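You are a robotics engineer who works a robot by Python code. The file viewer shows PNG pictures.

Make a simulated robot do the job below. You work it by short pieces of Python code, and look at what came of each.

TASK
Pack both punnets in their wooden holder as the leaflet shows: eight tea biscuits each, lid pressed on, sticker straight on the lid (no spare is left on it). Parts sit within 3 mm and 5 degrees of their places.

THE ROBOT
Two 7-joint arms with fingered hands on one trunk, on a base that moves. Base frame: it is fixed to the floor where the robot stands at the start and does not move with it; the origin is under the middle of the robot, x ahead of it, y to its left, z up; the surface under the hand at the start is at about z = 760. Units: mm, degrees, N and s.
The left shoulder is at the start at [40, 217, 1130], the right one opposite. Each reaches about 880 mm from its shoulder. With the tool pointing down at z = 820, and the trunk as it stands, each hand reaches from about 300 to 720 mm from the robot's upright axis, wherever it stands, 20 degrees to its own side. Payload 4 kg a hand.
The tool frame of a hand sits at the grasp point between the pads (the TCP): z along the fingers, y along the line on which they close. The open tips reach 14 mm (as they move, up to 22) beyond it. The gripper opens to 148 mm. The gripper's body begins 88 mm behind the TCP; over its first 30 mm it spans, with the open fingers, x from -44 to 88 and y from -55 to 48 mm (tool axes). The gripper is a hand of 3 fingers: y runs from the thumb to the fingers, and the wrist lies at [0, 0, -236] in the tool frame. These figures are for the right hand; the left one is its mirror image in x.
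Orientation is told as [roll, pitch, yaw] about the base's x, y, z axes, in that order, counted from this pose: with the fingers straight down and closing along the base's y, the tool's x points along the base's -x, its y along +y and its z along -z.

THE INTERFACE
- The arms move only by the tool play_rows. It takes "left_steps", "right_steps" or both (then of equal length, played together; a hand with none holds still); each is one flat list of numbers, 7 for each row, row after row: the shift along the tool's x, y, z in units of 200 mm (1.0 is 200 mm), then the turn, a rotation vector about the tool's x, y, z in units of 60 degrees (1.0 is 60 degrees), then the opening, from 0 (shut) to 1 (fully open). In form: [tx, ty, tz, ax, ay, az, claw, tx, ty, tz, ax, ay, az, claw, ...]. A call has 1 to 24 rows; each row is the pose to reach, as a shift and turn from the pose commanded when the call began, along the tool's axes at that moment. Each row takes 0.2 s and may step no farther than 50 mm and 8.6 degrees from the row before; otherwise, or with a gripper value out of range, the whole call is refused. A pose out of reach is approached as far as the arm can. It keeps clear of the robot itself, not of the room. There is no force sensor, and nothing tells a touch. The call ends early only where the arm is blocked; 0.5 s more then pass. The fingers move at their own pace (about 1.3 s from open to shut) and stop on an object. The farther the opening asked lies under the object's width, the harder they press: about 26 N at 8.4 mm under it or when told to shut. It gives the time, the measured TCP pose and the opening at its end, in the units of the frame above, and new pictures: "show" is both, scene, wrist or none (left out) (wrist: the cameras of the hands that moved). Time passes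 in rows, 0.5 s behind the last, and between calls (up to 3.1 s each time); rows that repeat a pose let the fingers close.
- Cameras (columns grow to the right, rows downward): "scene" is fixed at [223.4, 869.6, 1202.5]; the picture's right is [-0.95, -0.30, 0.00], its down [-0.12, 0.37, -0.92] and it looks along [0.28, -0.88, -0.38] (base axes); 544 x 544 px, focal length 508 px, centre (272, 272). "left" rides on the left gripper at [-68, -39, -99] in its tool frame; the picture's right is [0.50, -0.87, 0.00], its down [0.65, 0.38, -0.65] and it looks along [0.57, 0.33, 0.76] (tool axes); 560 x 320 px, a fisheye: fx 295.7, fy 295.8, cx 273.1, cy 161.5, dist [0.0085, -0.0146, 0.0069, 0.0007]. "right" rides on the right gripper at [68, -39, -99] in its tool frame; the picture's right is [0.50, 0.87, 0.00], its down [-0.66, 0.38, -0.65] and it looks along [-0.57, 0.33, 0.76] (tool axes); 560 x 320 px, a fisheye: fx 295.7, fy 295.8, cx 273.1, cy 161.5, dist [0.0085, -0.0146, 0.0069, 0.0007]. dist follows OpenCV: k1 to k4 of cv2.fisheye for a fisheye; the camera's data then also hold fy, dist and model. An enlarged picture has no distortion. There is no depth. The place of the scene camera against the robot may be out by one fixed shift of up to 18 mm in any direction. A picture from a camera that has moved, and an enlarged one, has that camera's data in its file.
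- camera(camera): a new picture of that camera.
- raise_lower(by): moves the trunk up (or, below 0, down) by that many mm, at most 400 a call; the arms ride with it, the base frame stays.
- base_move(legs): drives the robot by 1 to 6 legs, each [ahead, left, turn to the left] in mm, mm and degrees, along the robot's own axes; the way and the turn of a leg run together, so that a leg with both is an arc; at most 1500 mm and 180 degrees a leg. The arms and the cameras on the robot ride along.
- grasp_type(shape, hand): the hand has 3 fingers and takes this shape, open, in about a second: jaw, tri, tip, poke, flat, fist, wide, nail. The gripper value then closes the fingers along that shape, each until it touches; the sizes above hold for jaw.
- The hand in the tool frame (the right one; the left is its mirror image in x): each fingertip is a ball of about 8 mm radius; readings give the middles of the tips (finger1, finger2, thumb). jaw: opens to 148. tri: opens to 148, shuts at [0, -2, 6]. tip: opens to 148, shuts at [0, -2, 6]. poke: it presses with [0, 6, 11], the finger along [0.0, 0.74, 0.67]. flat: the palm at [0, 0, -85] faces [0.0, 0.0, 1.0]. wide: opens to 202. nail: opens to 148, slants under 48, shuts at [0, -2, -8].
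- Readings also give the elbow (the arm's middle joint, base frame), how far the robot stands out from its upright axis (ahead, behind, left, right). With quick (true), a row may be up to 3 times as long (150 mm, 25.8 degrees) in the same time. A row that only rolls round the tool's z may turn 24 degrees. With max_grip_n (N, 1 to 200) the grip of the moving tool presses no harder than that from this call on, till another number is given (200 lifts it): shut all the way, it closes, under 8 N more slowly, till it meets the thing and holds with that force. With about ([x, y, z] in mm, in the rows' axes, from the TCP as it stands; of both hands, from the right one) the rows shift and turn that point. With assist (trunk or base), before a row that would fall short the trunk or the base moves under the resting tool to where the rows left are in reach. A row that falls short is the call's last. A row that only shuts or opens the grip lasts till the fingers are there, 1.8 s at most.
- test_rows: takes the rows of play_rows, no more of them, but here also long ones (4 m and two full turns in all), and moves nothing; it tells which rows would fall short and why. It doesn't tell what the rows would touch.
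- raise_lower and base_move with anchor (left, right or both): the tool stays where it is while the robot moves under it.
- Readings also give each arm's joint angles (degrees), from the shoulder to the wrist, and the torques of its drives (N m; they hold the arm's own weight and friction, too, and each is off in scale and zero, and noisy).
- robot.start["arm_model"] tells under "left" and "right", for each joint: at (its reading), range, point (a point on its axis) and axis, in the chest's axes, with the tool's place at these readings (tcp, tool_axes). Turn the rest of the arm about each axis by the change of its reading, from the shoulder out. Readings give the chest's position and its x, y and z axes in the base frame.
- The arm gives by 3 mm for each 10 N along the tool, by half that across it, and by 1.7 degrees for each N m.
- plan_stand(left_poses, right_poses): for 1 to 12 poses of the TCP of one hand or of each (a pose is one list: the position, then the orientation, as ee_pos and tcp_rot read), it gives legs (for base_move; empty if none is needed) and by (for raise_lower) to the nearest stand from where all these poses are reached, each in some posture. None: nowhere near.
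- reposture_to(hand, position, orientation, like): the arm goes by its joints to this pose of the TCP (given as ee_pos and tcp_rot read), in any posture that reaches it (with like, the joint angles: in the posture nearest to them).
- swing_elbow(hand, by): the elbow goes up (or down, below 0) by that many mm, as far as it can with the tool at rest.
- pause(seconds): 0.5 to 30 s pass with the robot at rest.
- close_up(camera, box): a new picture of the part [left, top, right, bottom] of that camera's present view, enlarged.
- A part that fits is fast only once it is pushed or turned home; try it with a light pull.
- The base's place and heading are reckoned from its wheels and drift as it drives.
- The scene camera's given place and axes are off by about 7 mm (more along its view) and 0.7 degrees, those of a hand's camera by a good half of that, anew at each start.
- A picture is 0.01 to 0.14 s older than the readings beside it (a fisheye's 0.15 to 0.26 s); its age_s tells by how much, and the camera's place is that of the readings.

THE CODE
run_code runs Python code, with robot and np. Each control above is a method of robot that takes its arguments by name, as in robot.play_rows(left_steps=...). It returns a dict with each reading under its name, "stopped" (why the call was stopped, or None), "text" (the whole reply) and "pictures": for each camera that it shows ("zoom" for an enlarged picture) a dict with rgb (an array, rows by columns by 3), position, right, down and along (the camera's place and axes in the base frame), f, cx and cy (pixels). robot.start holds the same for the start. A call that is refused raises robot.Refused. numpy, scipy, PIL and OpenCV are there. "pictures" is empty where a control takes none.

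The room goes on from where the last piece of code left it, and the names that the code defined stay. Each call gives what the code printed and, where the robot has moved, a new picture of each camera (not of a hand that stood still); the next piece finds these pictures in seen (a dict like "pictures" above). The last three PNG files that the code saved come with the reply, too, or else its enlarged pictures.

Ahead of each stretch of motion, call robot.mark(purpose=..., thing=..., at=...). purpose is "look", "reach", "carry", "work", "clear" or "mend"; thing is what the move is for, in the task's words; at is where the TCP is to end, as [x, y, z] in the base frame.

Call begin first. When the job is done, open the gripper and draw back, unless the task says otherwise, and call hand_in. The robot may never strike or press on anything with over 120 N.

Request:
begin()

```text
The code runs in /workdir/runs/start0.
t: 0.0
left_ee_pos: [363.0, 267.1, 1059.3]
left_tcp_rot: [0.2, 0.0, 0.0]
left_width: 147.7
left_shape: jaw
left_fingertips: [[-70.8, 41.3, 5.7], [71.6, 41.4, 5.6], [-0.1, -81.5, 6.1]]
left_joint angles: [110.6, 60.0, -81.7, 124.0, -114.4, 131.9, -70.3]
left_joint torques: [14.73, -3.33, 3.91, -1.32, 0.06, 0.07, -0.04]
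left_elbow: [234.1, 518.2, 1209.4]
right_ee_pos: [447.1, -62.2, 1044.5]
right_tcp_rot: [0.0, 0.1, -0.1]
right_width: 147.9
right_shape: jaw
right_fingertips: [[71.0, 40.8, 6.4], [-71.5, 40.9, 6.4], [-0.3, -82.9, 6.2]]
right_joint angles: [106.4, 19.9, -84.2, 100.3, -115.2, 122.5, 130.2]
right_joint torques: [12.09, -0.61, 6.94, -2.17, -0.08, 0.01, 0.06]
right_elbow: [378.3, -313.1, 1231.9]
trunk travel left (down, up): [-300.0, 206.0]
robot x, y, heading: [-2.7, 0.3, -0.4]
stands out: [530.0, 276.0, 569.0, 389.0]
chest position: [3.7, -15.8, 1131.1]
chest axes: [[1.0, 0.0001, -0.0042], [0.0, 0.9999, 0.0132], [0.0042, -0.0132, 0.9999]]
at 0 s; pictures: scene, right, left
```

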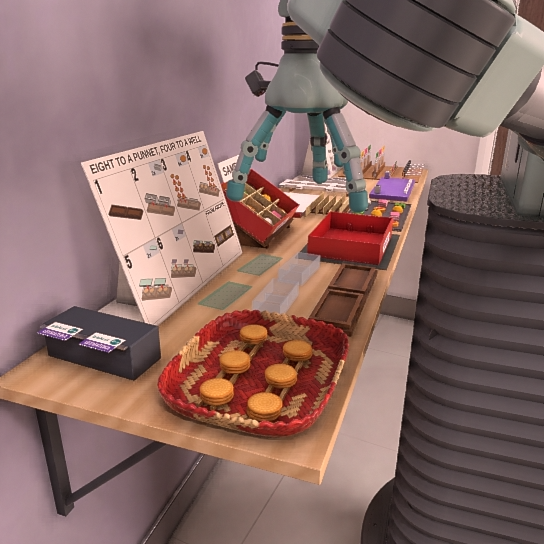

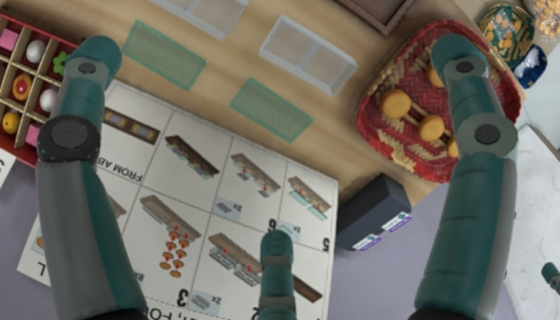

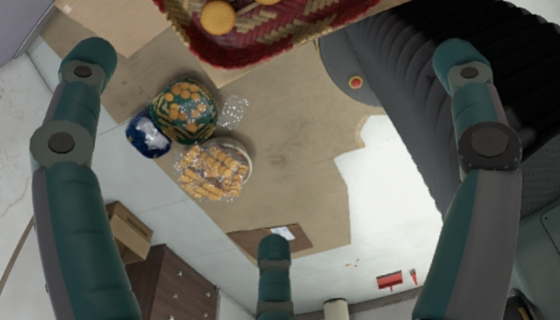

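```python
import json
print({k:(v if k not in ('pictures',) else None) for k,v in robot.start.items() if k!='text'})
for k,v in robot.start['pictures'].items():
    print(k,{a:b for a,b in v.items() if a!='rgb'})
r=robot.close_up(camera='scene',box=[70,120,260,330])
r=robot.close_up(camera='scene',box=[160,220,400,450])
r=robot.close_up(camera='scene',box=[20,280,180,400])
```

```text
{'stopped': None, 't': 0.0, 'left_ee_pos': [363.0, 267.1, 1059.3], 'left_tcp_rot': [0.2, 0.0, 0.0], 'left_width': 147.7, 'left_shape': 'jaw', 'left_fingertips': [[-70.8, 41.3, 5.7], [71.6, 41.4, 5.6], [-0.1, -81.5, 6.1]], 'left_joint angles': [110.6, 60.0, -81.7, 124.0, -114.4, 131.9, -70.3], 'left_joint torques': [14.73, -3.33, 3.91, -1.32, 0.06, 0.07, -0.04], 'left_elbow': [234.1, 518.2, 1209.4], 'right_ee_pos': [447.1, -62.2, 1044.5], 'right_tcp_rot': [0.0, 0.1, -0.1], 'right_width': 147.9, 'right_shape': 'jaw', 'right_fingertips': [[71.0, 40.8, 6.4], [-71.5, 40.9, 6.4], [-0.3, -82.9, 6.2]], 'right_joint angles': [106.4, 19.9, -84.2, 100.3, -115.2, 122.5, 130.2], 'right_joint torques': [12.09, -0.61, 6.94, -2.17, -0.08, 0.01, 0.06], 'right_elbow': [378.3, -313.1, 1231.9], 'trunk travel left (down, up)': [-300.0, 206.0], 'robot x, y, heading': [-2.7, 0.3, -0.4], 'stands out': [530.0, 276.0, 569.0, 389.0], 'chest position': [3.7, -15.8, 1131.1], 'chest axes': [[1.0, 0.0001, -0.0042], [0.0, 0.9999, 0.0132], [0.0042, -0.0132, 0.9999]], 'pictures': None, 'arm_model': {'left': {'at': [110.57, 60.04, -81.73, 124.04, -114.41, 131.93, -70.27], 'range': [[-66.0, 170.0], [-23.0, 147.0], [-147.0, 147.0], [2.0, 144.0], [-164.0, 164.0], [-164.0, 164.0], [-172.0, 172.0]], 'point': [[35.3, 161.3, -3.1], [35.3, 231.4, -4.0], [86.4, 326.6, 14.2], [228.3, 534.0, 70.0], [284.6, 468.2, 106.2], [352.7, 299.9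, 158.4], [353.1, 298.5, 103.4]], 'axis': [[-0.0001, -0.9999, 0.0132], [-0.3553, 0.0123, 0.9347], [-0.4668, -0.8686, -0.166], [0.4681, -0.0835, -0.8797], [-0.3604, 0.8909, -0.2763], [0.2885, 0.8275, 0.4817], [-0.0079, 0.0252, 0.9997]], 'slides': [False, False, False, False, False, False, False], 'tcp': [354.5, 294.0, -77.2], 'tool_axes': [[-1.0, -0.0001, -0.0079], [0.0001, 0.9997, -0.0252], [0.0079, -0.0252, -0.9997]]}, 'right': {'at': [106.44, 19.94, -84.19, 100.35, -115.2, 122.52, 130.19], 'range': [[-66.0, 170.0], [-23.0, 147.0], [-147.0, 147.0], [2.0, 144.0], [-164.0, 164.0], [-164.0, 164.0], [-172.0, 172.0]], 'point': [[35.3, -131.5, 0.8], [35.2, -201.7, 1.7], [133.9, -238.7, 31.8], [373.0, -296.8, 107.4], [412.8, -214.3, 128.0], [437.2, -28.6, 152.6], [437.6, -30.0, 97.6]], 'axis': [[-0.0001, -0.9999, 0.0132], [0.287, -0.0126, -0.9578], [0.9004, -0.3376, 0.2743], [-0.3187, -0.0828, 0.9442], [0.1295, 0.983, 0.1299], [-0.5534, 0.6505, -0.5202], [0.0073, -0.0244, -0.9997]], 'slides': [False, False, False, False, False, False, False], 'tcp': [438.9, -34.4, -83.0], 'tool_axes': [[-1.0, 0.0025, -0.0073], [0.0027, 0.9997, -0.0244], [0.0073, -0.0244, -0.9997]]}}}
scene {'position': array([ 223.4,  869.6, 1202.5]), 'right': array([-0.9527, -0.3039,  0.    ]), 'down': array([-0.1167,  0.3658, -0.9234]), 'along': array([ 0.2806, -0.8797, -0.3839]), 'f': 507.6, 'cx': 272.0, 'cy': 272.0, 'age_s': 0.088}
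right {'position': array([ 378.2, -100.6, 1142.9]), 'right': array([-4.972e-01,  8.676e-01,  2.000e-04]), 'down': array([0.6572, 0.3765, 0.653 ]), 'along': array([ 0.5665,  0.3248, -0.7574]), 'f': 295.7, 'cx': 273.1, 'cy': 161.5, 'fy': 295.8, 'dist': array([ 0.0085, -0.0146,  0.0069,  0.0007]), 'model': 'fisheye', 'age_s': 0.233}
left {'position': array([ 430.4,  224.9, 1156. ]), 'right': array([-4.996e-01, -8.662e-01, -2.000e-04]), 'down': array([-0.655 ,  0.3776,  0.6545]), 'along': array([-0.5669,  0.3271, -0.7561]), 'f': 295.7, 'cx': 273.1, 'cy': 161.5, 'fy': 295.8, 'dist': array([ 0.0085, -0.0146,  0.0069,  0.0007]), 'model': 'fisheye', 'age_s': 0.238}
at 0 s; pictures: 002_zoom.png, 003_zoom.png, 004_zoom.png
```

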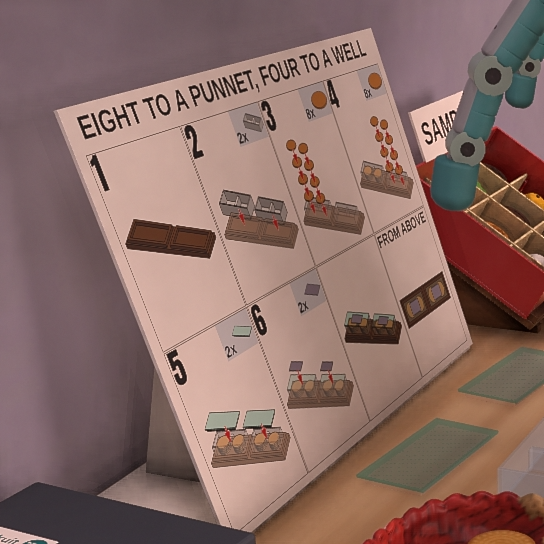

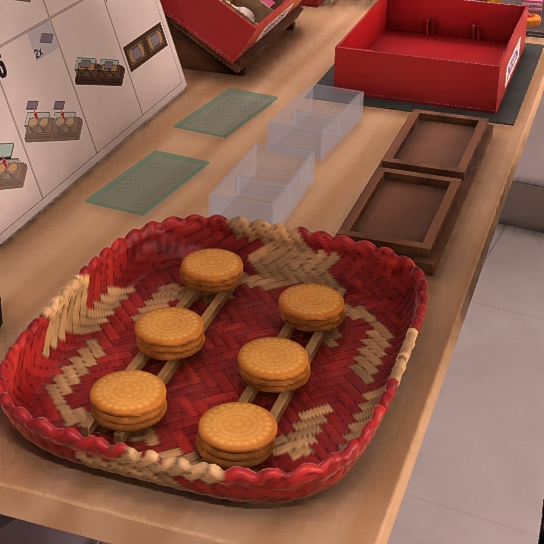

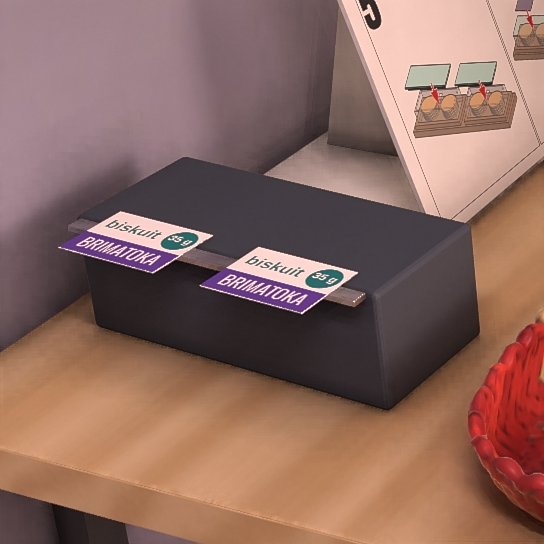

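```python
r=robot.close_up(camera='scene',box=[130,140,230,240])
r=robot.close_up(camera='scene',box=[130,220,240,320])
r=robot.close_up(camera='scene',box=[185,315,325,435])
```

```text
at 0 s; pictures: 005_zoom.png, 006_zoom.png, 007_zoom.png
```

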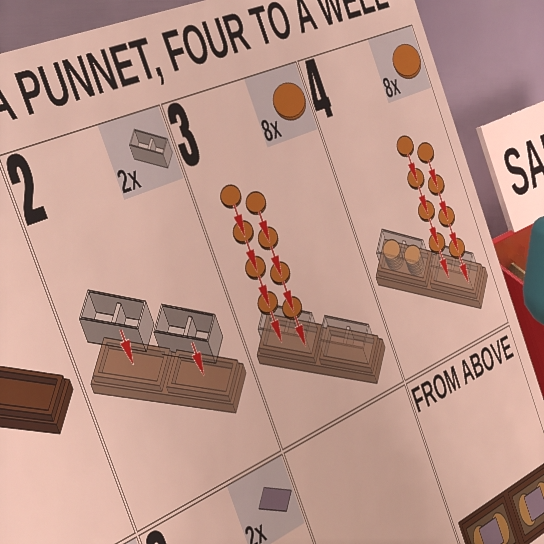

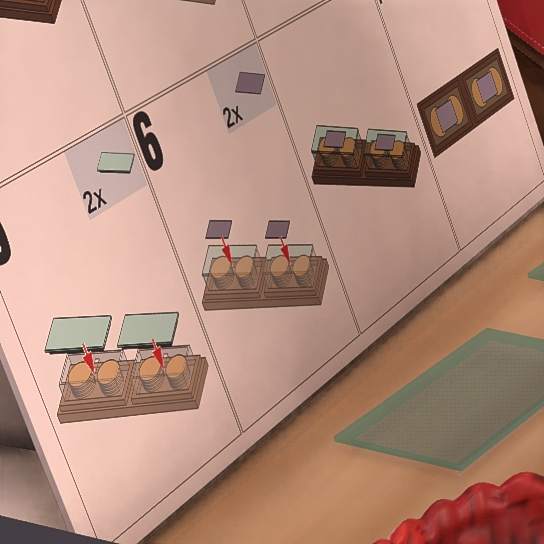

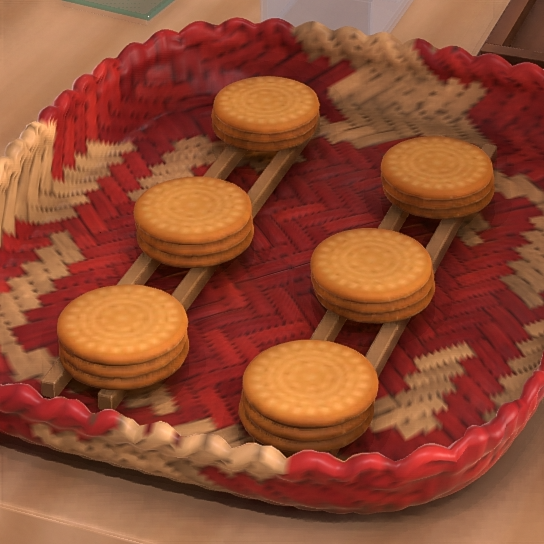

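```python
r=robot.close_up(camera='right',box=[90,80,240,200])
r=robot.close_up(camera='right',box=[200,130,350,250])
r=robot.close_up(camera='right',box=[120,180,270,320])
```

```text
at 0 s; pictures: 008_zoom.png, 009_zoom.png, 010_zoom.png
```

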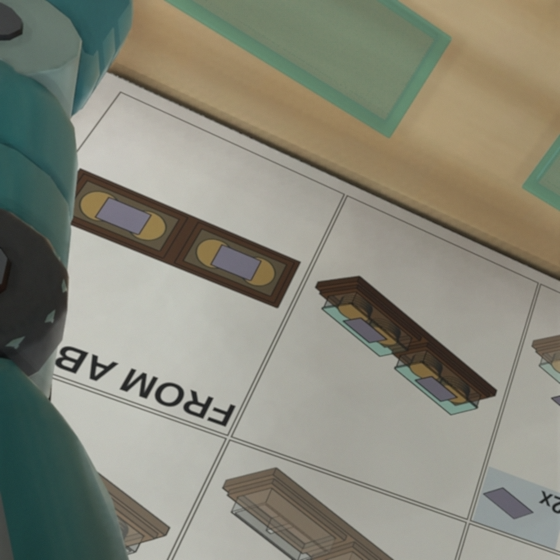

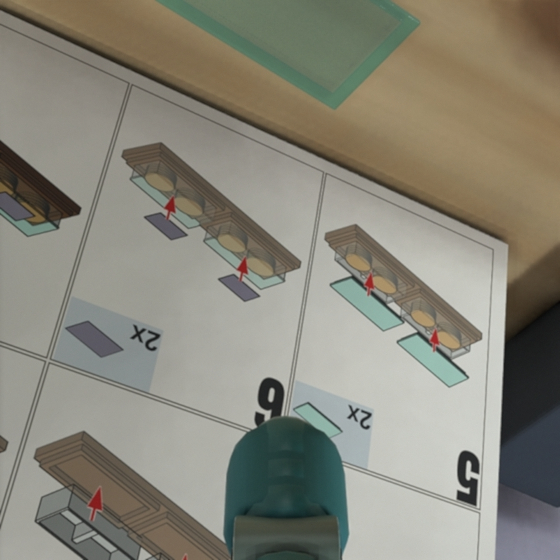

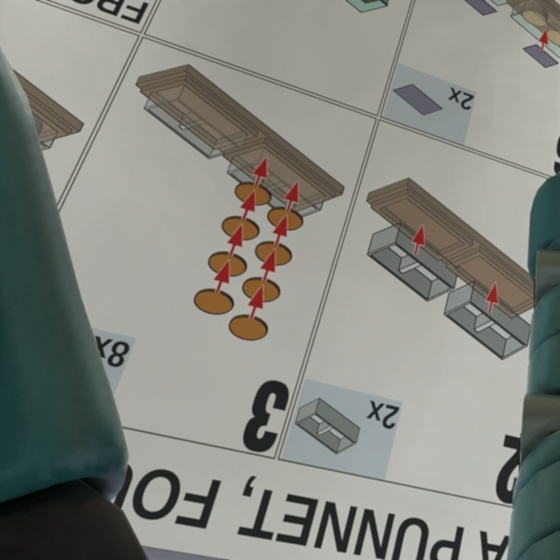

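```python
r=robot.close_up(camera='right',box=[240,0,380,140])
r=robot.close_up(camera='right',box=[110,0,260,110])
r=robot.close_up(camera='right',box=[340,10,530,190])
```

```text
at 0 s; pictures: 011_zoom.png, 012_zoom.png, 013_zoom.png
```

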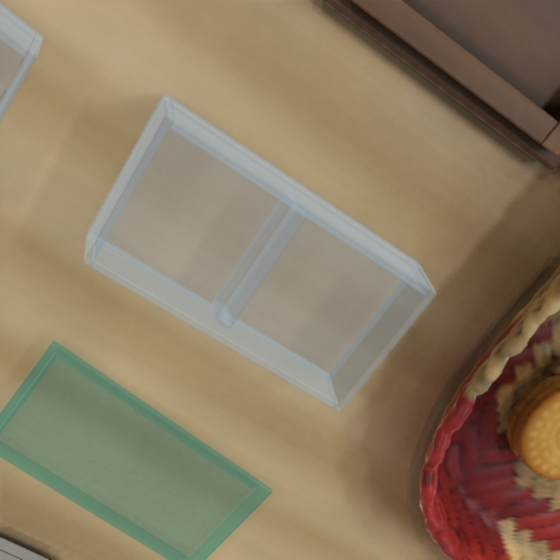

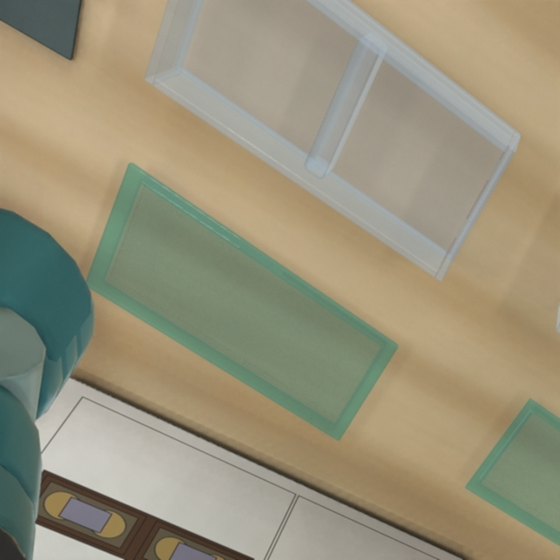

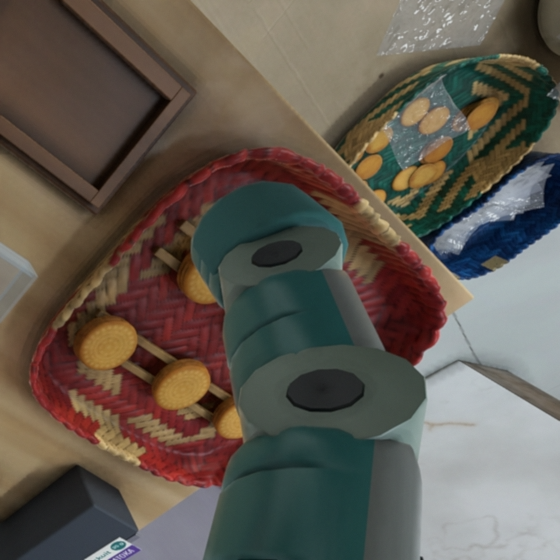

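```python
r=robot.close_up(camera='scene',box=[240,240,330,330])
r=robot.close_up(camera='scene',box=[300,250,390,340])
r=robot.close_up(camera='scene',box=[190,235,290,335])
```

```text
at 0 s; pictures: 014_zoom.png, 015_zoom.png, 016_zoom.png
```

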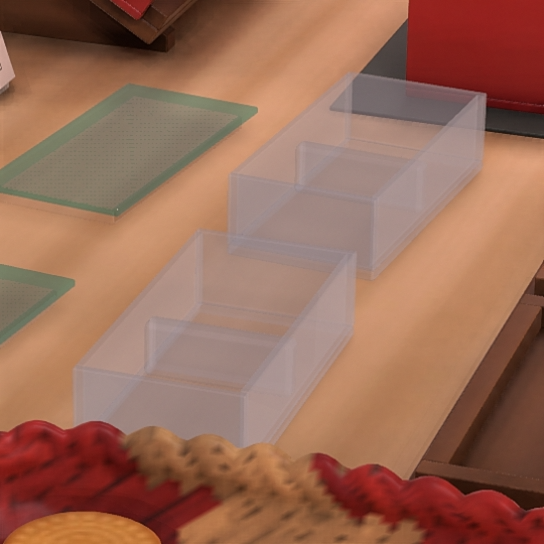

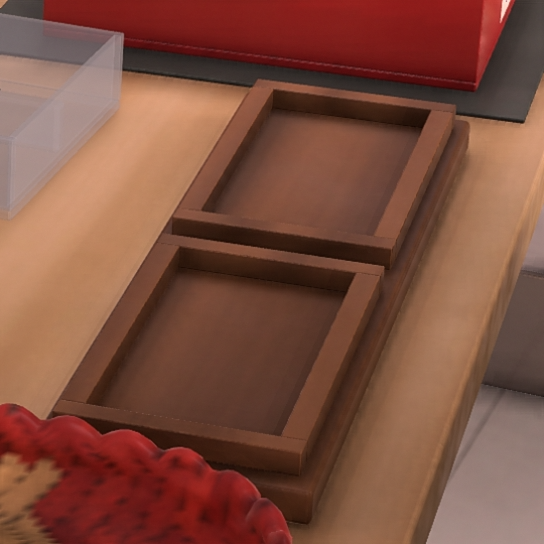

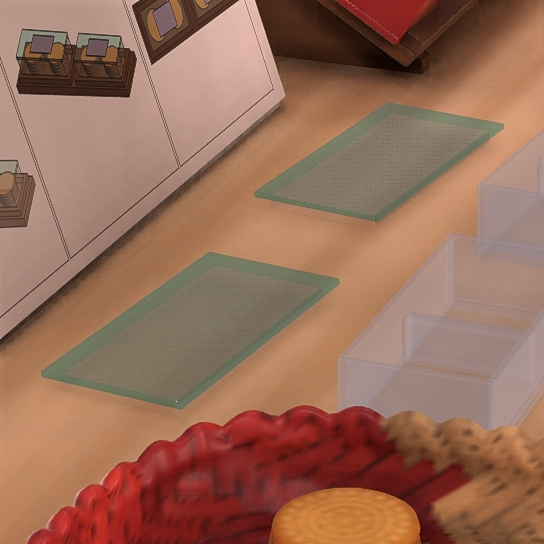

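```python
import cv2, os
from PIL import Image, ImageDraw
from scipy.spatial.transform import Rotation as Rot
from scipy.optimize import least_squares
np.set_printoptions(precision=2,suppress=True,linewidth=160)
P={}
def zoom(name,cam,box):
    r=robot.close_up(camera=cam,box=[int(b) for b in box]); P[name]=r['pictures']['zoom']; return P[name]
def ray(p,u,v):
    x=(u-p['cx'])/p['f']; y=(v-p['cy'])/p.get('fy',p['f'])
    if p.get('model')=='fisheye':
        td=np.hypot(x,y); k=p['dist']; th=td
        for _ in range(20):
            th=td/(1+k[0]*th**2+k[1]*th**4+k[2]*th**6+k[3]*th**8)
        s=np.sin(th)/max(td,1e-9); d=np.array([x*s,y*s,np.cos(th)])
    else: d=np.array([x,y,1.])
    d=d[0]*np.array(p['right'])+d[1]*np.array(p['down'])+d[2]*np.array(p['along'])
    return np.array(p['position'],float),d/np.linalg.norm(d)
def proj(p,X):
    X=np.atleast_2d(X)-np.array(p['position'])
    c=np.stack([X@np.array(p['right']),X@np.array(p['down']),X@np.array(p['along'])],1)
    if p.get('model')=='fisheye':
        r=np.hypot(c[:,0],c[:,1]); th=np.arctan2(r,c[:,2]); k=p['dist']
        td=th*(1+k[0]*th**2+k[1]*th**4+k[2]*th**6+k[3]*th**8)
        x=c[:,0]/np.maximum(r,1e-9)*td; y=c[:,1]/np.maximum(r,1e-9)*td
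    else: x=c[:,0]/c[:,2]; y=c[:,1]/c[:,2]
    return np.stack([x*p['f']+p['cx'],y*p.get('fy',p['f'])+p['cy']],1)
def onz(p,u,v,z):
    o,d=ray(p,u,v); return o+d*(z-o[2])/d[2]
def tri(*obs):
    A=np.zeros((3,3));b=np.zeros(3);R=[]
    for p,u,v in obs:
        o,d=ray(p,u,v); M=np.eye(3)-np.outer(d,d); A+=M;b+=M@o;R.append((o,M))
    X=np.linalg.solve(A,b); return X,[round(float(np.linalg.norm(M@(X-o))),1) for o,M in R]
zoom('s_pun','scene',[240,240,330,330]); zoom('s_hold','scene',[300,250,390,340]); zoom('s_lid','scene',[190,235,290,335])
zoom('s_bis','scene',[185,315,325,435]); zoom('s_stk','scene',[20,280,180,400])
zoom('r_pun1','right',[240,0,380,140]); zoom('r_pun2','right',[110,0,260,110]); zoom('r_bask','right',[340,10,530,190])
zoom('r_stk','right',[320,160,430,270])
zoom('l_bask','left',[140,0,300,100])
for k,p in P.items(): print(k,{a:b for a,b in p.items() if a!='rgb'},p['rgb'].shape)
print(os.listdir('.'))
```

```text
s_pun {'position': array([ 223.4,  869.6, 1202.5]), 'right': array([-0.95, -0.3 ,  0.  ]), 'down': array([-0.12,  0.37, -0.92]), 'along': array([ 0.28, -0.88, -0.38]), 'f': 3068.3, 'cx': 193.4, 'cy': 193.4, 'age_s': 0.088} (544, 544, 3)
s_hold {'position': array([ 223.4,  869.6, 1202.5]), 'right': array([-0.95, -0.3 ,  0.  ]), 'down': array([-0.12,  0.37, -0.92]), 'along': array([ 0.28, -0.88, -0.38]), 'f': 3068.3, 'cx': -169.2, 'cy': 133.0, 'age_s': 0.088} (544, 544, 3)
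s_lid {'position': array([ 223.4,  869.6, 1202.5]), 'right': array([-0.95, -0.3 ,  0.  ]), 'down': array([-0.12,  0.37, -0.92]), 'along': array([ 0.28, -0.88, -0.38]), 'f': 2761.5, 'cx': 446.1, 'cy': 201.3, 'age_s': 0.088} (544, 544, 3)
s_bis {'position': array([ 223.4,  869.6, 1202.5]), 'right': array([-0.95, -0.3 ,  0.  ]), 'down': array([-0.12,  0.37, -0.92]), 'along': array([ 0.28, -0.88, -0.38]), 'f': 1972.5, 'cx': 338.1, 'cy': -128.2, 'age_s': 0.088} (544, 544, 3)
s_stk {'position': array([ 223.4,  869.6, 1202.5]), 'right': array([-0.95, -0.3 ,  0.  ]), 'down': array([-0.12,  0.37, -0.92]), 'along': array([ 0.28, -0.88, -0.38]), 'f': 1725.9, 'cx': 856.8, 'cy': 40.8, 'age_s': 0.088} (544, 544, 3)
r_pun1 {'position': array([ 378.2, -100.6, 1142.9]), 'right': array([-0.5 ,  0.87,  0.  ]), 'down': array([0.66, 0.38, 0.65]), 'along': array([ 0.57,  0.32, -0.76]), 'f': 990.1, 'cx': 132.3, 'cy': 632.4, 'age_s': 0.233} (560, 560, 3)
r_pun2 {'position': array([ 378.2, -100.6, 1142.9]), 'right': array([-0.5 ,  0.87,  0.  ]), 'down': array([0.66, 0.38, 0.65]), 'along': array([ 0.57,  0.32, -0.76]), 'f': 859.7, 'cx': 598.2, 'cy': 651.6, 'age_s': 0.233} (560, 560, 3)
r_bask {'position': array([ 378.2, -100.6, 1142.9]), 'right': array([-0.5 ,  0.87,  0.  ]), 'down': array([0.66, 0.38, 0.65]), 'along': array([ 0.57,  0.32, -0.76]), 'f': 495.0, 'cx': -114.5, 'cy': 446.0, 'age_s': 0.233} (560, 560, 3)
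r_stk {'position': array([ 378.2, -100.6, 1142.9]), 'right': array([-0.5 ,  0.87,  0.  ]), 'down': array([0.66, 0.38, 0.65]), 'along': array([ 0.57,  0.32, -0.76]), 'f': 1224.1, 'cx': -196.0, 'cy': 22.0, 'age_s': 0.233} (560, 560, 3)
l_bask {'position': array([ 430.4,  224.9, 1156. ]), 'right': array([-0.5 , -0.87, -0.  ]), 'down': array([-0.66,  0.38,  0.65]), 'along': array([-0.57,  0.33, -0.76]), 'f': 869.2, 'cx': 471.7, 'cy': 657.9, 'age_s': 0.238} (560, 560, 3)
['now.json', '.link', '.new', '.mark', '.shown', 'printed.txt', 'pics']
at 0 s; pictures: 024_zoom.png, 025_zoom.png, 026_zoom.png
```

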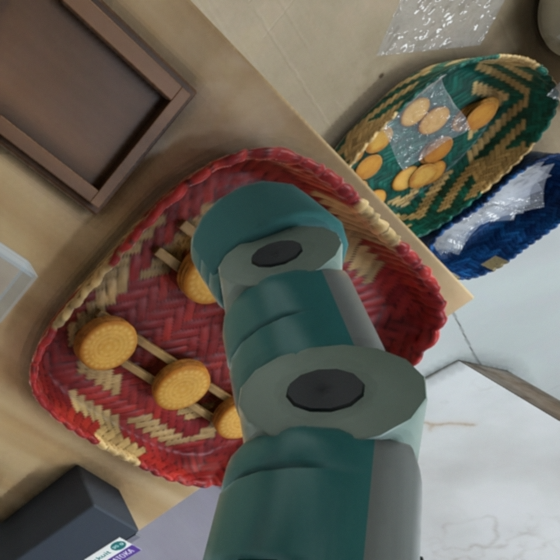

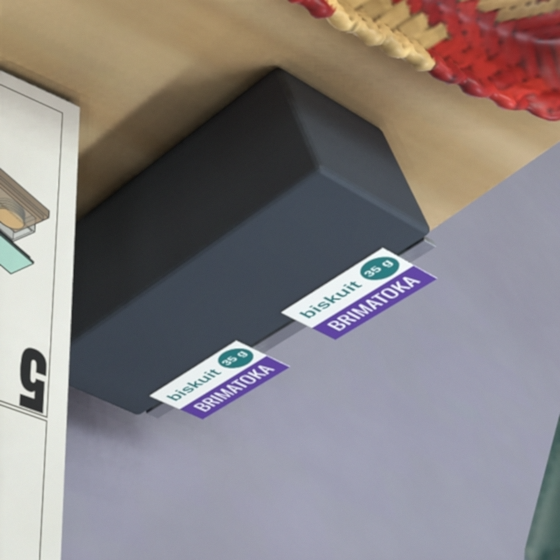

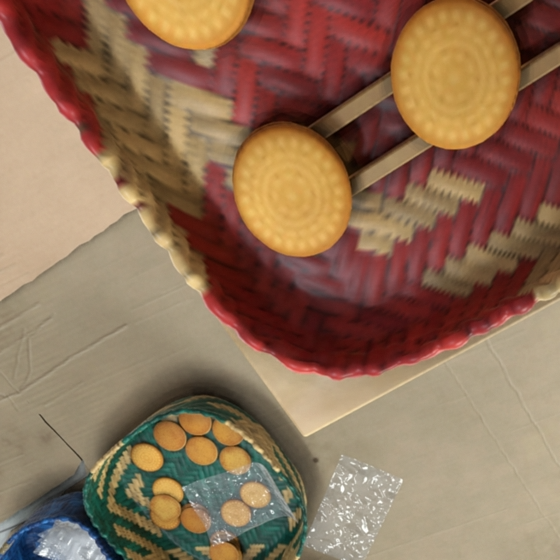

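```python
def T(name,*obs):
    X,e=tri(*[(P[n],u,v) for n,u,v in obs]); print(name,X,e); return X
# punnet 1 (near the basket) top corners
T('p1 top +x +y',('s_pun',75,368),('r_pun1',339,409))
T('p1 top -x +y',('s_pun',245,393),('r_pun1',435,293))
T('p1 top -x -y',('s_pun',355,254),('r_pun1',165,97))
T('p1 top +x -y',('s_pun',201,230),('r_pun1',85,262))
T('p2 top +x +y',('s_pun',230,175),('r_pun2',442,279))
T('p2 top -x +y',('s_pun',374,197),('r_pun2',519,139))
T('p2 top +x -y',('s_pun',349,73),('r_pun2',146,80))
T('lid2 +x+y',('s_lid',255,193),('r_pun2',339,438))
T('lid2 -x+y',('s_lid',377,217),('r_pun2',396,346))
T('lid2 -x-y',('s_lid',503,123),('r_pun2',131,163))
T('lid2 +x-y',('s_lid',388,102),('r_pun2',89,284))
T('lid1 -x+y',('s_lid',181,403),('r_pun1',271,490))
T('lid1 -x-y',('s_lid',339,278),('r_pun1',54,342))
T('hold -x+y top',('s_hold',305,440),('r_bask',190,92))
T('hold +x+y top',('s_hold',57,400),('r_bask',94,206))
T('bis a',('s_bis',266,103),('r_bask',106,343))
T('bis b',('s_bis',193,210),('r_bask',182,386))
T('bis e',('s_bis',371,262),('l_bask',455,75))
T('bis f',('s_bis',309,380),('l_bask',291,190))
T('stk1 a',('s_stk',359,272),('r_stk',383,248))
T('stk1 b',('s_stk',304,313),('r_stk',437,278))
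T('stk1 c',('s_stk',200,285),('r_stk',333,339))
T('stk1 d',('s_stk',258,247),('r_stk',281,312))
T('stk2 a',('s_stk',213,234),('r_stk',238,341))
T('stk2 b',('s_stk',154,273),('r_stk',288,366))
T('stk2 c',('s_stk',58,247),('r_stk',202,419))
T('stk2 d',('s_stk',119,211),('r_stk',150,395))
T('block bottom -x-y',('s_stk',479,333),('r_stk',278,67))
T('block bottom -x+y',('s_stk',389,409),('r_stk',381,128))
S0=robot.start['pictures']['scene'];P['s0']=S0;P['r0']=robot.start['pictures']['right'];P['l0']=robot.start['pictures']['left']
T('table corner',('s0',322,473),('r_bask',472,299),('l_bask',305,436))
T('table corner',('r_bask',472,299),('l_bask',305,436))
```

```text
p1 top +x +y [510.08  67.53 786.87] [7.8, 7.8]
p1 top -x +y [454.62  68.34 787.94] [7.9, 7.9]
p1 top -x -y [450.27 -50.55 784.93] [9.3, 9.3]
p1 top +x -y [507.35 -48.73 786.78] [6.4, 6.4]
p2 top +x +y [512.17 -98.32 787.17] [6.4, 6.4]
p2 top -x +y [455.21 -92.85 788.44] [8.8, 8.8]
p2 top +x -y [ 500.47 -214.31  787.04] [5.3, 5.3]
lid2 +x+y [ 613.64 -112.42  764.16] [6.6, 6.6]
lid2 -x+y [ 557.39 -104.78  764.38] [6.6, 6.6]
lid2 -x-y [ 539.28 -220.98  765.62] [5.8, 5.8]
lid2 +x-y [ 595.57 -228.04  765.96] [5.7, 5.7]
lid1 -x+y [565.86  76.44 764.68] [8.1, 8.1]
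lid1 -x-y [550.35 -41.17 765.14] [7.1, 7.1]
hold -x+y top [323.92  75.63 779.05] [8.0, 8.0]
hold +x+y top [398.76  73.7  777.73] [7.6, 7.6]
bis a [472.82 161.42 778.2 ] [9.5, 9.5]
bis b [470.53 252.08 778.64] [10.0, 10.0]
bis e [399.13 255.77 776.37] [6.6, 6.6]
bis f [398.77 331.32 775.67] [6.6, 6.6]
stk1 a [618.51 316.1  819.38] [8.5, 8.5]
stk1 b [621.52 352.19 819.34] [8.5, 8.5]
stk1 c [676.62 347.04 819.34] [8.6, 8.6]
stk1 d [673.15 311.48 819.35] [8.5, 8.5]
stk2 a [698.36 309.24 820.28] [8.5, 8.5]
stk2 b [702.34 344.57 819.33] [8.2, 8.2]
stk2 c [756.49 340.15 820.03] [8.3, 8.3]
stk2 d [753.25 304.26 819.96] [8.6, 8.6]
block bottom -x-y [597.03 258.5  758.75] [9.1, 9.1]
block bottom -x+y [602.53 326.53 759.11] [10.0, 10.0]
table corner [298.17 404.14 751.75] [10.9, 9.5, 5.2]
table corner [295.23 396.29 760.07] [4.6, 4.6]
at 0 s; pictures: none, as the robot has not moved
```

```python
OBS={
'p1a':[('s_pun',75,368),('r_pun1',339,409)],'p1b':[('s_pun',245,393),('r_pun1',435,293)],
'p1c':[('s_pun',355,254),('r_pun1',165,97)],'p1d':[('s_pun',201,230),('r_pun1',85,262)],
'p2a':[('s_pun',230,175),('r_pun2',442,279)],'p2b':[('s_pun',374,197),('r_pun2',519,139)],'p2d':[('s_pun',349,73),('r_pun2',146,80)],
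'l2a':[('s_lid',255,193),('r_pun2',339,438)],'l2b':[('s_lid',377,217),('r_pun2',396,346)],'l2c':[('s_lid',503,123),('r_pun2',131,163)],'l2d':[('s_lid',388,102),('r_pun2',89,284)],
'l1b':[('s_lid',181,403),('r_pun1',271,490)],'l1c':[('s_lid',339,278),('r_pun1',54,342)],
'hb':[('s_hold',305,440),('r_bask',190,92)],'ha':[('s_hold',57,400),('r_bask',94,206)],
'ba':[('s_bis',266,103),('r_bask',106,343)],'bb':[('s_bis',193,210),('r_bask',182,386)],
'be':[('s_bis',371,262),('l_bask',455,75)],'bf':[('s_bis',309,380),('l_bask',291,190)],
's1a':[('s_stk',359,272),('r_stk',383,248)],'s1b':[('s_stk',304,313),('r_stk',437,278)],'s1c':[('s_stk',200,285),('r_stk',333,339)],'s1d':[('s_stk',258,247),('r_stk',281,312)],
's2a':[('s_stk',213,234),('r_stk',238,341)],'s2b':[('s_stk',154,273),('r_stk',288,366)],'s2c':[('s_stk',58,247),('r_stk',202,419)],'s2d':[('s_stk',119,211),('r_stk',150,395)],
'tc':[('r_bask',472,299),('l_bask',305,436)]}
def adj(p,d):
    q=dict(p); R=Rot.from_rotvec(np.radians(d[3:6])).as_matrix()
    q['position']=np.array(p['position'])+d[:3]
    for k in('right','down','along'): q[k]=R@np.array(p[k])
    return q
names=list(OBS)
X0=np.array([tri(*[(P[n],u,v) for n,u,v in OBS[k]])[0] for k in names])
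def res(x):
    D={'s':x[:6],'r':x[6:12],'l':x[12:18]}; X=x[18:].reshape(-1,3); r=[]
    for k,Xi in zip(names,X):
        for n,u,v in OBS[k]:
            r+=list((proj(adj(P[n],D[n[0]]),Xi)[0]-[u,v])/1.5)
    r+=list(x[:3]/10)+list(x[3:6]/0.5)+list(x[6:9]/2.5)+list(x[9:12]/0.25)+list(x[12:15]/2.5)+list(x[15:18]/0.25)
    return np.array(r)
s=least_squares(res,np.r_[np.zeros(18),X0.ravel()])
D0={'s':s.x[:6],'r':s.x[6:12],'l':s.x[12:18]}; print(D0,s.cost)
XX=dict(zip(names,s.x[18:].reshape(-1,3)))
for k in names: print(k,XX[k])
A={n:adj(P[n],D0[n[0]]) for n in P}
print('res',np.round(s.fun[:-18].reshape(-1,4)*1.5,1))
```

```text
{'s': array([-12.13,  -5.75,  -8.23,  -0.66,   0.33,   0.22]), 'r': array([ 2.14, -0.55, -0.46,  0.1 , -0.17, -0.35]), 'l': array([-1.38,  0.91,  0.98,  0.09,  0.12,  0.08])} 41.08309021522748
p1a [504.65  62.56 790.91]
p1b [449.83  63.98 791.7 ]
p1c [444.95 -53.15 789.95]
p1d [501.34 -51.52 792.41]
p2a [505.76 -99.99 793.53]
p2b [449.79 -94.71 794.04]
p2d [ 493.71 -212.37  795.33]
l2a [ 605.46 -114.13  771.18]
l2b [ 550.18 -106.47  771.21]
l2c [ 531.57 -219.11  774.34]
l2d [ 586.54 -226.03  774.9 ]
l1b [559.85  71.02 768.95]
l1c [543.72 -44.35 770.98]
hb [319.82  73.15 781.93]
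ha [393.98  69.93 781.08]
ba [468.49 155.99 781.28]
bb [466.53 245.92 780.85]
be [390.87 255.1  778.67]
bf [390.25 330.38 777.97]
s1a [613.78 307.05 820.07]
s1b [617.02 342.89 819.59]
s1c [671.87 337.56 819.46]
s1d [668.12 302.24 819.92]
s2a [693.21 299.95 820.78]
s2b [697.44 335.05 819.41]
s2c [751.42 330.61 819.95]
s2d [747.88 294.97 820.3 ]
tc [297.8  396.02 762.94]
res [[-0.3 -0.1  0.1 -0.4]
 [-0.8 -0.3  0.3 -0.9]
 [ 5.5  1.4 -1.8  4.5]
 [-2.3 -0.9  0.8 -2.3]
 [-1.2 -0.5  0.5 -1.2]
 [ 4.4  1.1 -1.6  3.9]
 [-3.3 -1.1  1.  -2.6]
 [ 0.6  0.4 -0.2  0.7]
 [-0.4 -0.2  0.2 -0.4]
 [-0.9 -0.4  0.3 -0.8]
 [ 0.   0.  -0.   0. ]
 [ 0.6  0.4 -0.3  0.8]
 [-0.  -0.   0.  -0.1]
 [-1.5  0.   1.1 -2.1]
 [-1.3 -0.2  1.  -2.4]
 [ 0.8  0.3 -0.5  1.4]
 [ 0.6  0.2 -0.5  1.2]
 [ 0.3 -0.  -0.2 -0.2]
 [-0.1  0.   0.1  0.1]
 [-0.3 -0.3  0.1 -0.4]
 [-0.7 -0.6  0.3 -0.9]
 [-0.1 -0.1  0.1 -0.2]
 [ 0.2  0.2 -0.1  0.2]
 [ 0.3  0.3 -0.1  0.4]
 [-0.4 -0.5  0.2 -0.6]
 [ 0.   0.  -0.   0.1]
 [ 0.7  0.9 -0.3  1.2]
 [-0.5  0.3  0.2  0.5]]
at 0 s; pictures: none, as the robot has not moved
```

```python
def show(p,fn,scale=2,grid=50,pts=None,lines=None,crop=None,gain=None):
    a=p['rgb']
    if gain is not None:
        g=a.astype(float); m=g.mean((0,1)); a=np.clip((g-m)*gain+128,0,255).astype(np.uint8)
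    im=Image.fromarray(a); x0=y0=0
    if crop: im=im.crop(crop); x0,y0=crop[:2]
    w,h=im.size; im=im.resize((int(w*scale),int(h*scale)),Image.BICUBIC); d=ImageDraw.Draw(im)
    f=lambda u,v:((u-x0)*scale,(v-y0)*scale)
    if grid:
        for u in range((x0//grid+1)*grid,x0+w,grid):
            d.text((f(u,0)[0]+2,0),str(u),fill=(255,255,0))
            for v in range((y0//grid+1)*grid,y0+h,grid):
                a,b=f(u,v); d.line([a-3,b,a+3,b],fill=(255,255,0)); d.line([a,b-3,a,b+3],fill=(255,255,0))
        for v in range((y0//grid+1)*grid,y0+h,grid): d.text((0,f(0,v)[1]),str(v),fill=(255,255,0))
    for L in (lines or []):
        L=np.array(L,float); L=np.concatenate([np.linspace(L[i],L[i+1],6) for i in range(len(L)-1)])
        d.line([f(*q) for q in proj(p,L)],fill=(255,0,0))
    if pts is not None:
        for q in proj(p,np.array(pts,float)):
            a,b=f(*q); d.ellipse([a-2,b-2,a+2,b+2],outline=(0,0,255))
    im.save(fn)
show(P['s_pun'],'a.png',gain=2); show(P['r_pun1'],'b.png',gain=2.5,scale=2.5,crop=(60,60,460,440)); show(P['s_hold'],'c.png',gain=2)
```

```text
at 0 s; pictures: a.png, b.png, c.png
```

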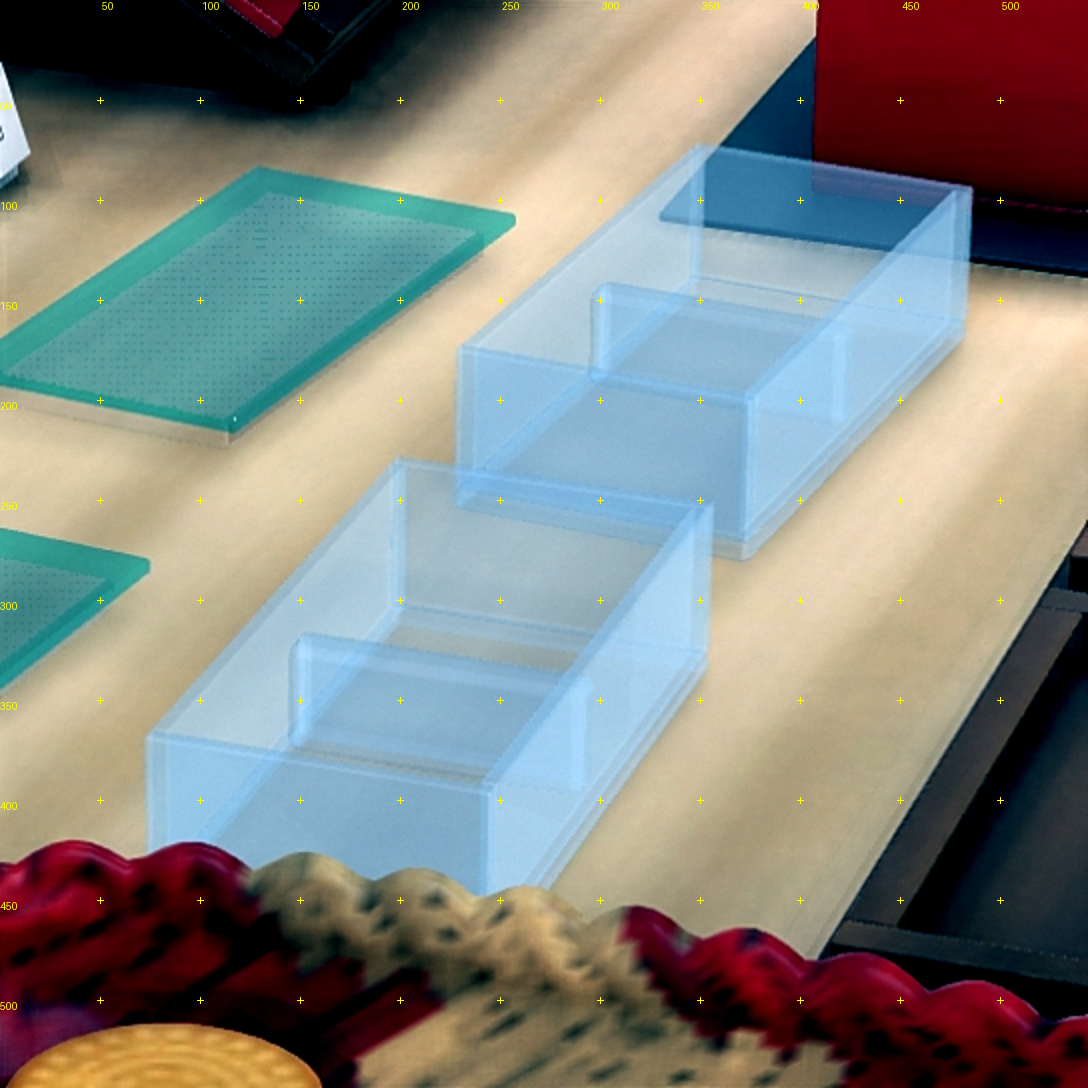

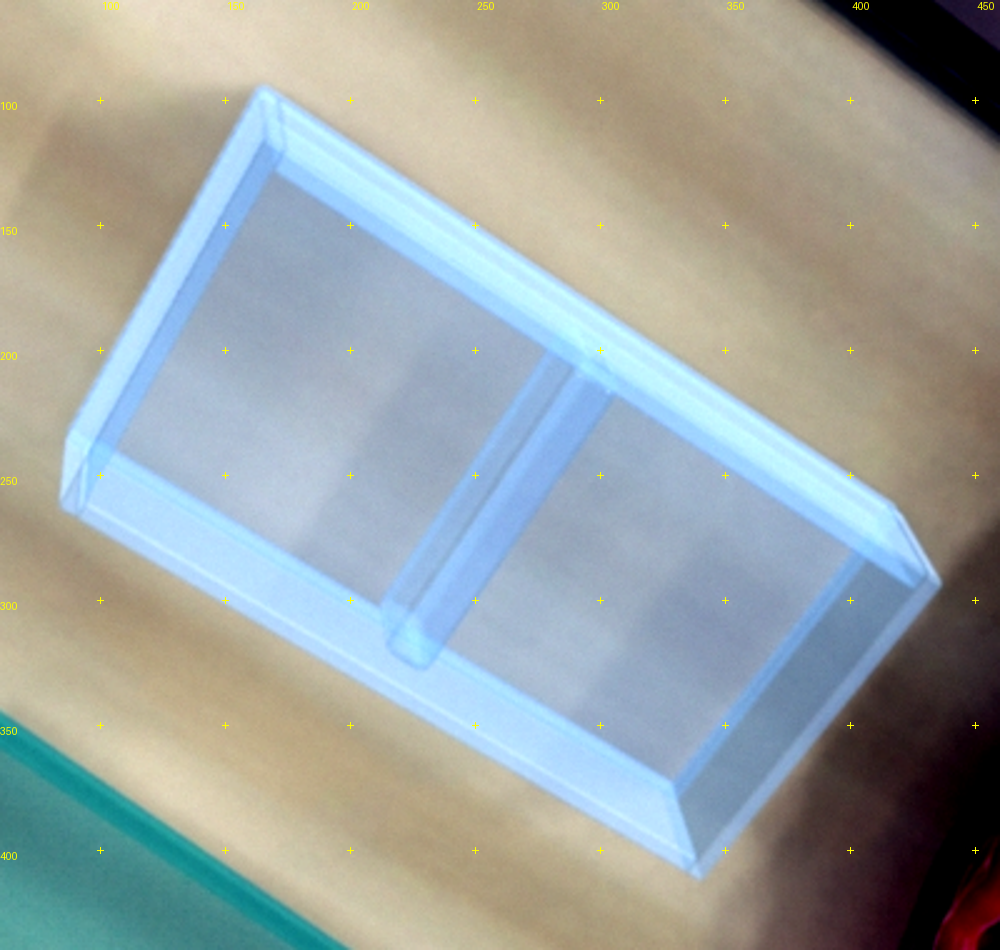

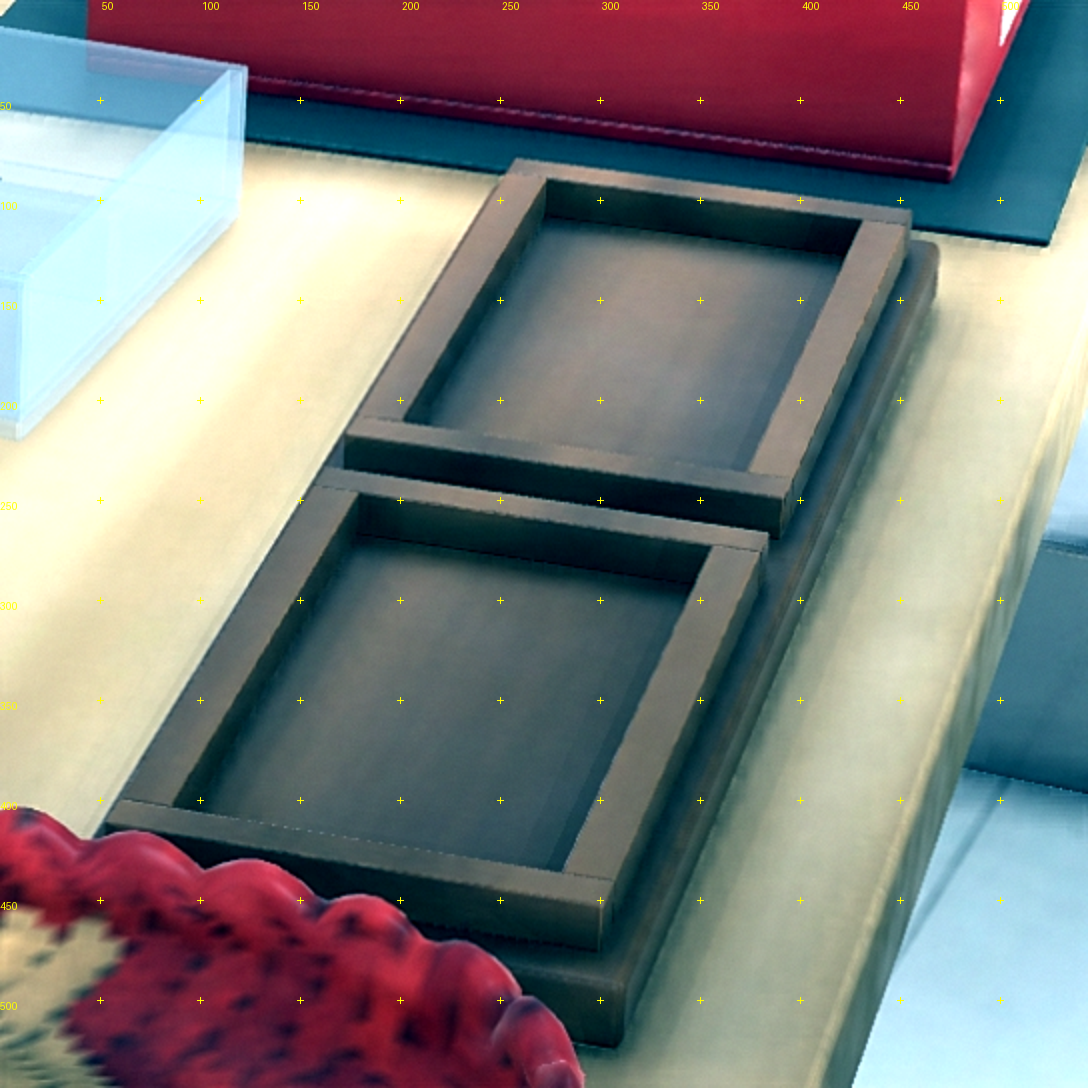

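```python
def camR(p): 
    M=np.stack([p['right'],p['down'],p['along']],1).astype(float); U,_,Vt=np.linalg.svd(M); return U@Vt
def adj(p,d):
    q=dict(p); C=camR(p); R=C@Rot.from_rotvec(np.radians(d[3:6])).as_matrix()
    q['position']=np.array(p['position'])+C@d[:3]
    q['right'],q['down'],q['along']=R.T
    return q
def place(pose,x,y,z):
    c,s=np.cos(np.radians(pose[2])),np.sin(np.radians(pose[2]))
    return np.array([pose[0]+c*x-s*y,pose[1]+s*x+c*y,z])
V={'s':np.zeros(6),'r':np.zeros(6),'l':np.zeros(6),'z0':np.array([760.]),
 'pun':np.array([56,117,28.]),'p1':np.array([478,5,-1.]),'p2':np.array([478,-155,-6.]),
 'lid':np.array([56,117,5.]),'l1':np.array([580,12,-8.]),'l2':np.array([570,-165,-8.]),
 'h':np.array([352,-65,-2.]),'hd':np.array([58,119,74,135,145,10,18.]),'hb':np.array([90,290.]),
 'stk':np.array([55,36,60.]),'s1':np.array([643,322,-5.]),'s2':np.array([722,315,-5.])}
PRI={'s':(np.zeros(6),np.array([11,11,12,.5,.5,.5])),'r':(np.zeros(6),np.array([2,2,3,.25,.25,.25])),'l':(np.zeros(6),np.array([2,2,3,.25,.25,.25])),'z0':(np.array([760.]),np.array([2.]))}
def pt(V,k):
    t=k[0]; z0=V['z0'][0]
    if t=='pun': return place(V[k[1]],k[2]*V['pun'][0]/2,k[3]*V['pun'][1]/2,z0+k[4]*V['pun'][2])
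    if t=='lid': return place(V[k[1]],k[2]*V['lid'][0]/2,k[3]*V['lid'][1]/2,z0+V['lid'][2])
    if t=='stk': return place(V[k[1]],k[2]*V['stk'][0]/2,k[3]*V['stk'][1]/2,z0+V['stk'][2])
    if t in('hi','ho'):
        d=V['hd']; w,l=(d[0],d[1]) if t=='hi' else (d[2],d[3])
        return place(V['h'],k[2]*w/2,k[1]*d[4]/2+k[3]*l/2,z0+(d[6] if k[4] else d[5]))
    if t=='hb': return place(V['h'],k[1]*V['hb'][0]/2,k[2]*V['hb'][1]/2,z0+k[3]*V['hd'][5])
    if t=='pt': return V[k[1]]
    if t=='tab': return np.r_[V[k[1]],z0]
    if t=='fn': return k[1](V)
O=[]
def ob(pic,k,u,v,sig=1.5): O.append((pic,k,u,v,sig))
for k,u,v in [(('p1',1,1,1),73,367),(('p1',-1,1,1),245,393.5),(('p1',-1,-1,1),356.5,252.5),(('p1',1,-1,1),198,228.5),(('p1',-1,-1,0),353.5,336),
  (('p2',1,1,1),229,173.5),(('p2',-1,1,1),375,199),(('p2',-1,-1,1),486,93.5),(('p2',1,-1,1),348,72),(('p2',-1,1,0),373,280),(('p2',1,1,0),229,253),(('p2',-1,-1,0),482,171)]: ob('s_pun',('pun',)+k,u,v)
for k,u,v in [(('p1',1,1,1),339.5,412),(('p1',-1,1,1),437,293),(('p1',-1,-1,0),165,93.5),(('p1',1,-1,1),83.5,262),(('p1',1,-1,0),86.5,234),(('p1',-1,1,0),418,262)]: ob('r_pun1',('pun',)+k,u,v)
for k,u,v in [(('p2',1,1,1),442,280),(('p2',-1,1,1),521,140),(('p2',1,-1,1),145,81)]: ob('r_pun2',('pun',)+k,u,v,2)
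for k,u,v in [(('l2',1,1),255,193),(('l2',-1,1),377,217),(('l2',-1,-1),503,123),(('l2',1,-1),388,102),(('l1',-1,1),181,403),(('l1',-1,-1),339,278),(('l1',1,-1),211,252),(('l1',1,1),42,373)]: ob('s_lid',('lid',)+k,u,v)
for k,u,v in [(('l2',1,1),339,439),(('l2',-1,1),397,346),(('l2',-1,-1),131,163),(('l2',1,-1),89,284),(('l1',-1,-1),531,400),(('l1',1,-1),467,487)]: ob('r_pun2',('lid',)+k,u,v,2)
for k,u,v in [(('l1',-1,1),271,490),(('l1',-1,-1),54,342)]: ob('r_pun1',('lid',)+k,u,v,2)
for k,u,v in [(('hi',1,1,1,1),87,402),(('hi',1,-1,1,1),281,436),(('hi',1,-1,-1,1),356,273),(('hi',1,1,-1,1),179,246),(('hi',1,1,-1,0),178,266),
 (('hi',-1,1,1,1),202,209.5),(('hi',-1,-1,1,1),374,235),(('hi',-1,-1,-1,1),431.5,110),(('hi',-1,1,-1,1),273,89),(('hi',-1,1,-1,0),272,108),
 (('ho',1,1,1,1),53,412),(('ho',1,-1,1,1),301,453),(('ho',1,-1,1,0),299.5,475),(('ho',1,-1,-1,1),384,267),(('ho',1,1,-1,1),163,233),
 (('ho',-1,1,1,1),172.5,217),(('ho',-1,1,1,0),172.5,235),(('ho',-1,-1,1,1),391,249),(('ho',-1,-1,1,0),389.5,269),(('ho',-1,-1,-1,1),456,105),(('ho',-1,1,-1,1),258,79),
 (('hb',-1,1,0),311,524),(('hb',-1,1,1),313,494),(('hb',-1,-1,1),471,121)]: ob('s_hold',k,u,v)
ob('r_bask',('ho',1,-1,1,1),190,93); ob('r_bask',('ho',1,1,1,1),94,207); ob('r_bask',('hi',1,1,1,1),97,187);ob('r_bask',('hi',1,-1,1,1),171,97)
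for sn in '12':
    for c,sg in zip('abcd',[(-1,-1),(-1,1),(1,1),(1,-1)]):
        for n,u,v in OBS['s'+sn+c]: ob(n,('stk','s'+sn)+sg,u,v)
for k in('ba','bb','be','bf'):
    V[k]=XX[k].copy()
    for n,u,v in OBS[k]: ob(n,('pt',k),u,v,2)
V['tc']=XX['tc'][:2].copy()
for n,u,v in OBS['tc']: ob(n,('tab','tc'),u,v,2)
V['k1']=np.array([597,258.]);ob('s_stk',('tab','k1'),480,333,3);ob('r_stk',('tab','k1'),278,66,3)
def solve(V,O,free=None,verbose=True):
    keys=[k for k in V if free is None or k in free]; n=[len(V[k]) for k in keys]; off=np.r_[0,np.cumsum(n)]
    def un(x):
        W=dict(V)
        for i,k in enumerate(keys): W[k]=x[off[i]:off[i+1]]
        return W
    def f(x):
        W=un(x); A={}; r=[]
        for pic,k,u,v,sg in O:
            if pic not in A:
                A[pic]=adj(P[pic],W[pic[0]]+W.get('n_'+P[pic].get('shot',''),0))
            r+=list((proj(A[pic],pt(W,k))[0]-[u,v])/sg)
        for k in keys:
            if k in PRI: r+=list((W[k]-PRI[k][0])/PRI[k][1])
        return np.array(r)
    s=least_squares(f,np.concatenate([V[k] for k in keys]),loss='soft_l1',f_scale=2)
    W=un(s.x); sd=np.sqrt(np.diag(np.linalg.pinv(s.jac.T@s.jac)))
    if verbose:
        print('cost',s.cost,len(O))
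        for i,k in enumerate(keys): print(k,W[k],'+-',sd[off[i]:off[i+1]])
        for o,r in zip(O,s.fun[:2*len(O)].reshape(-1,2)):
            if np.abs(r).max()>2: print('  big',o[:2],r*o[4])
    return W
V=solve(V,O)
def cam(n): return adj(P[n],V[n[0]]+V.get('n_'+P[n].get('shot',''),0))
```

```text
cost 38.00707968623429 93
s [16.38 -2.36  7.03 -0.1  -0.3  -0.71] +- [3.88 2.48 6.12 0.1  0.22 0.14]
r [-0.81  0.73  1.43 -0.29 -0.39  0.17] +- [1.96 1.72 2.6  0.17 0.21 0.2 ]
l [-0.04  0.99  1.01 -0.13 -0.01 -0.02] +- [1.82 1.92 2.89 0.24 0.23 0.24]
z0 [759.7] +- [1.86]
pun [ 55.88 114.92  30.56] +- [0.45 0.85 0.4 ]
p1 [477.47   6.79  -1.33] +- [2.02 2.08 0.28]
p2 [ 474.79 -154.45   -5.82] +- [2.21 2.6  0.32]
lid [ 56.67 117.18   7.88] +- [0.57 0.96 0.49]
l1 [581.81  10.5   -7.47] +- [2.3  2.26 0.36]
l2 [ 572.14 -167.94   -8.28] +- [2.47 2.81 0.35]
h [355.33 -67.97  -1.25] +- [2.1  2.34 0.24]
hd [ 58.59 117.76  73.86 134.51 149.25  10.95  18.5 ] +- [0.5  1.15 0.58 1.24 1.25 0.52 0.47]
hb [ 84.77 298.56] +- [0.86 2.99]
stk [54.8  35.49 60.04] +- [0.55 0.49 0.84]
s1 [643.48 322.11  -5.12] +- [2.66 2.9  0.55]
s2 [723.55 315.3   -5.03] +- [3.01 3.04 0.58]
ba [469.56 155.98 780.84] +- [2.2  2.55 2.14]
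bb [467.38 245.2  780.93] +- [2.27 2.73 2.17]
be [391.42 254.7  779.65] +- [2.21 2.42 2.76]
bf [390.75 329.38 779.26] +- [2.27 2.47 2.67]
tc [297.9  396.93] +- [2.55 2.98]
k1 [592.54 250.38] +- [2.62 2.83]
  big ('r_pun2', ('pun', 'p2', -1, 1, 1)) [-4.67  8.  ]
at 0 s; pictures: none, as the robot has not moved
```

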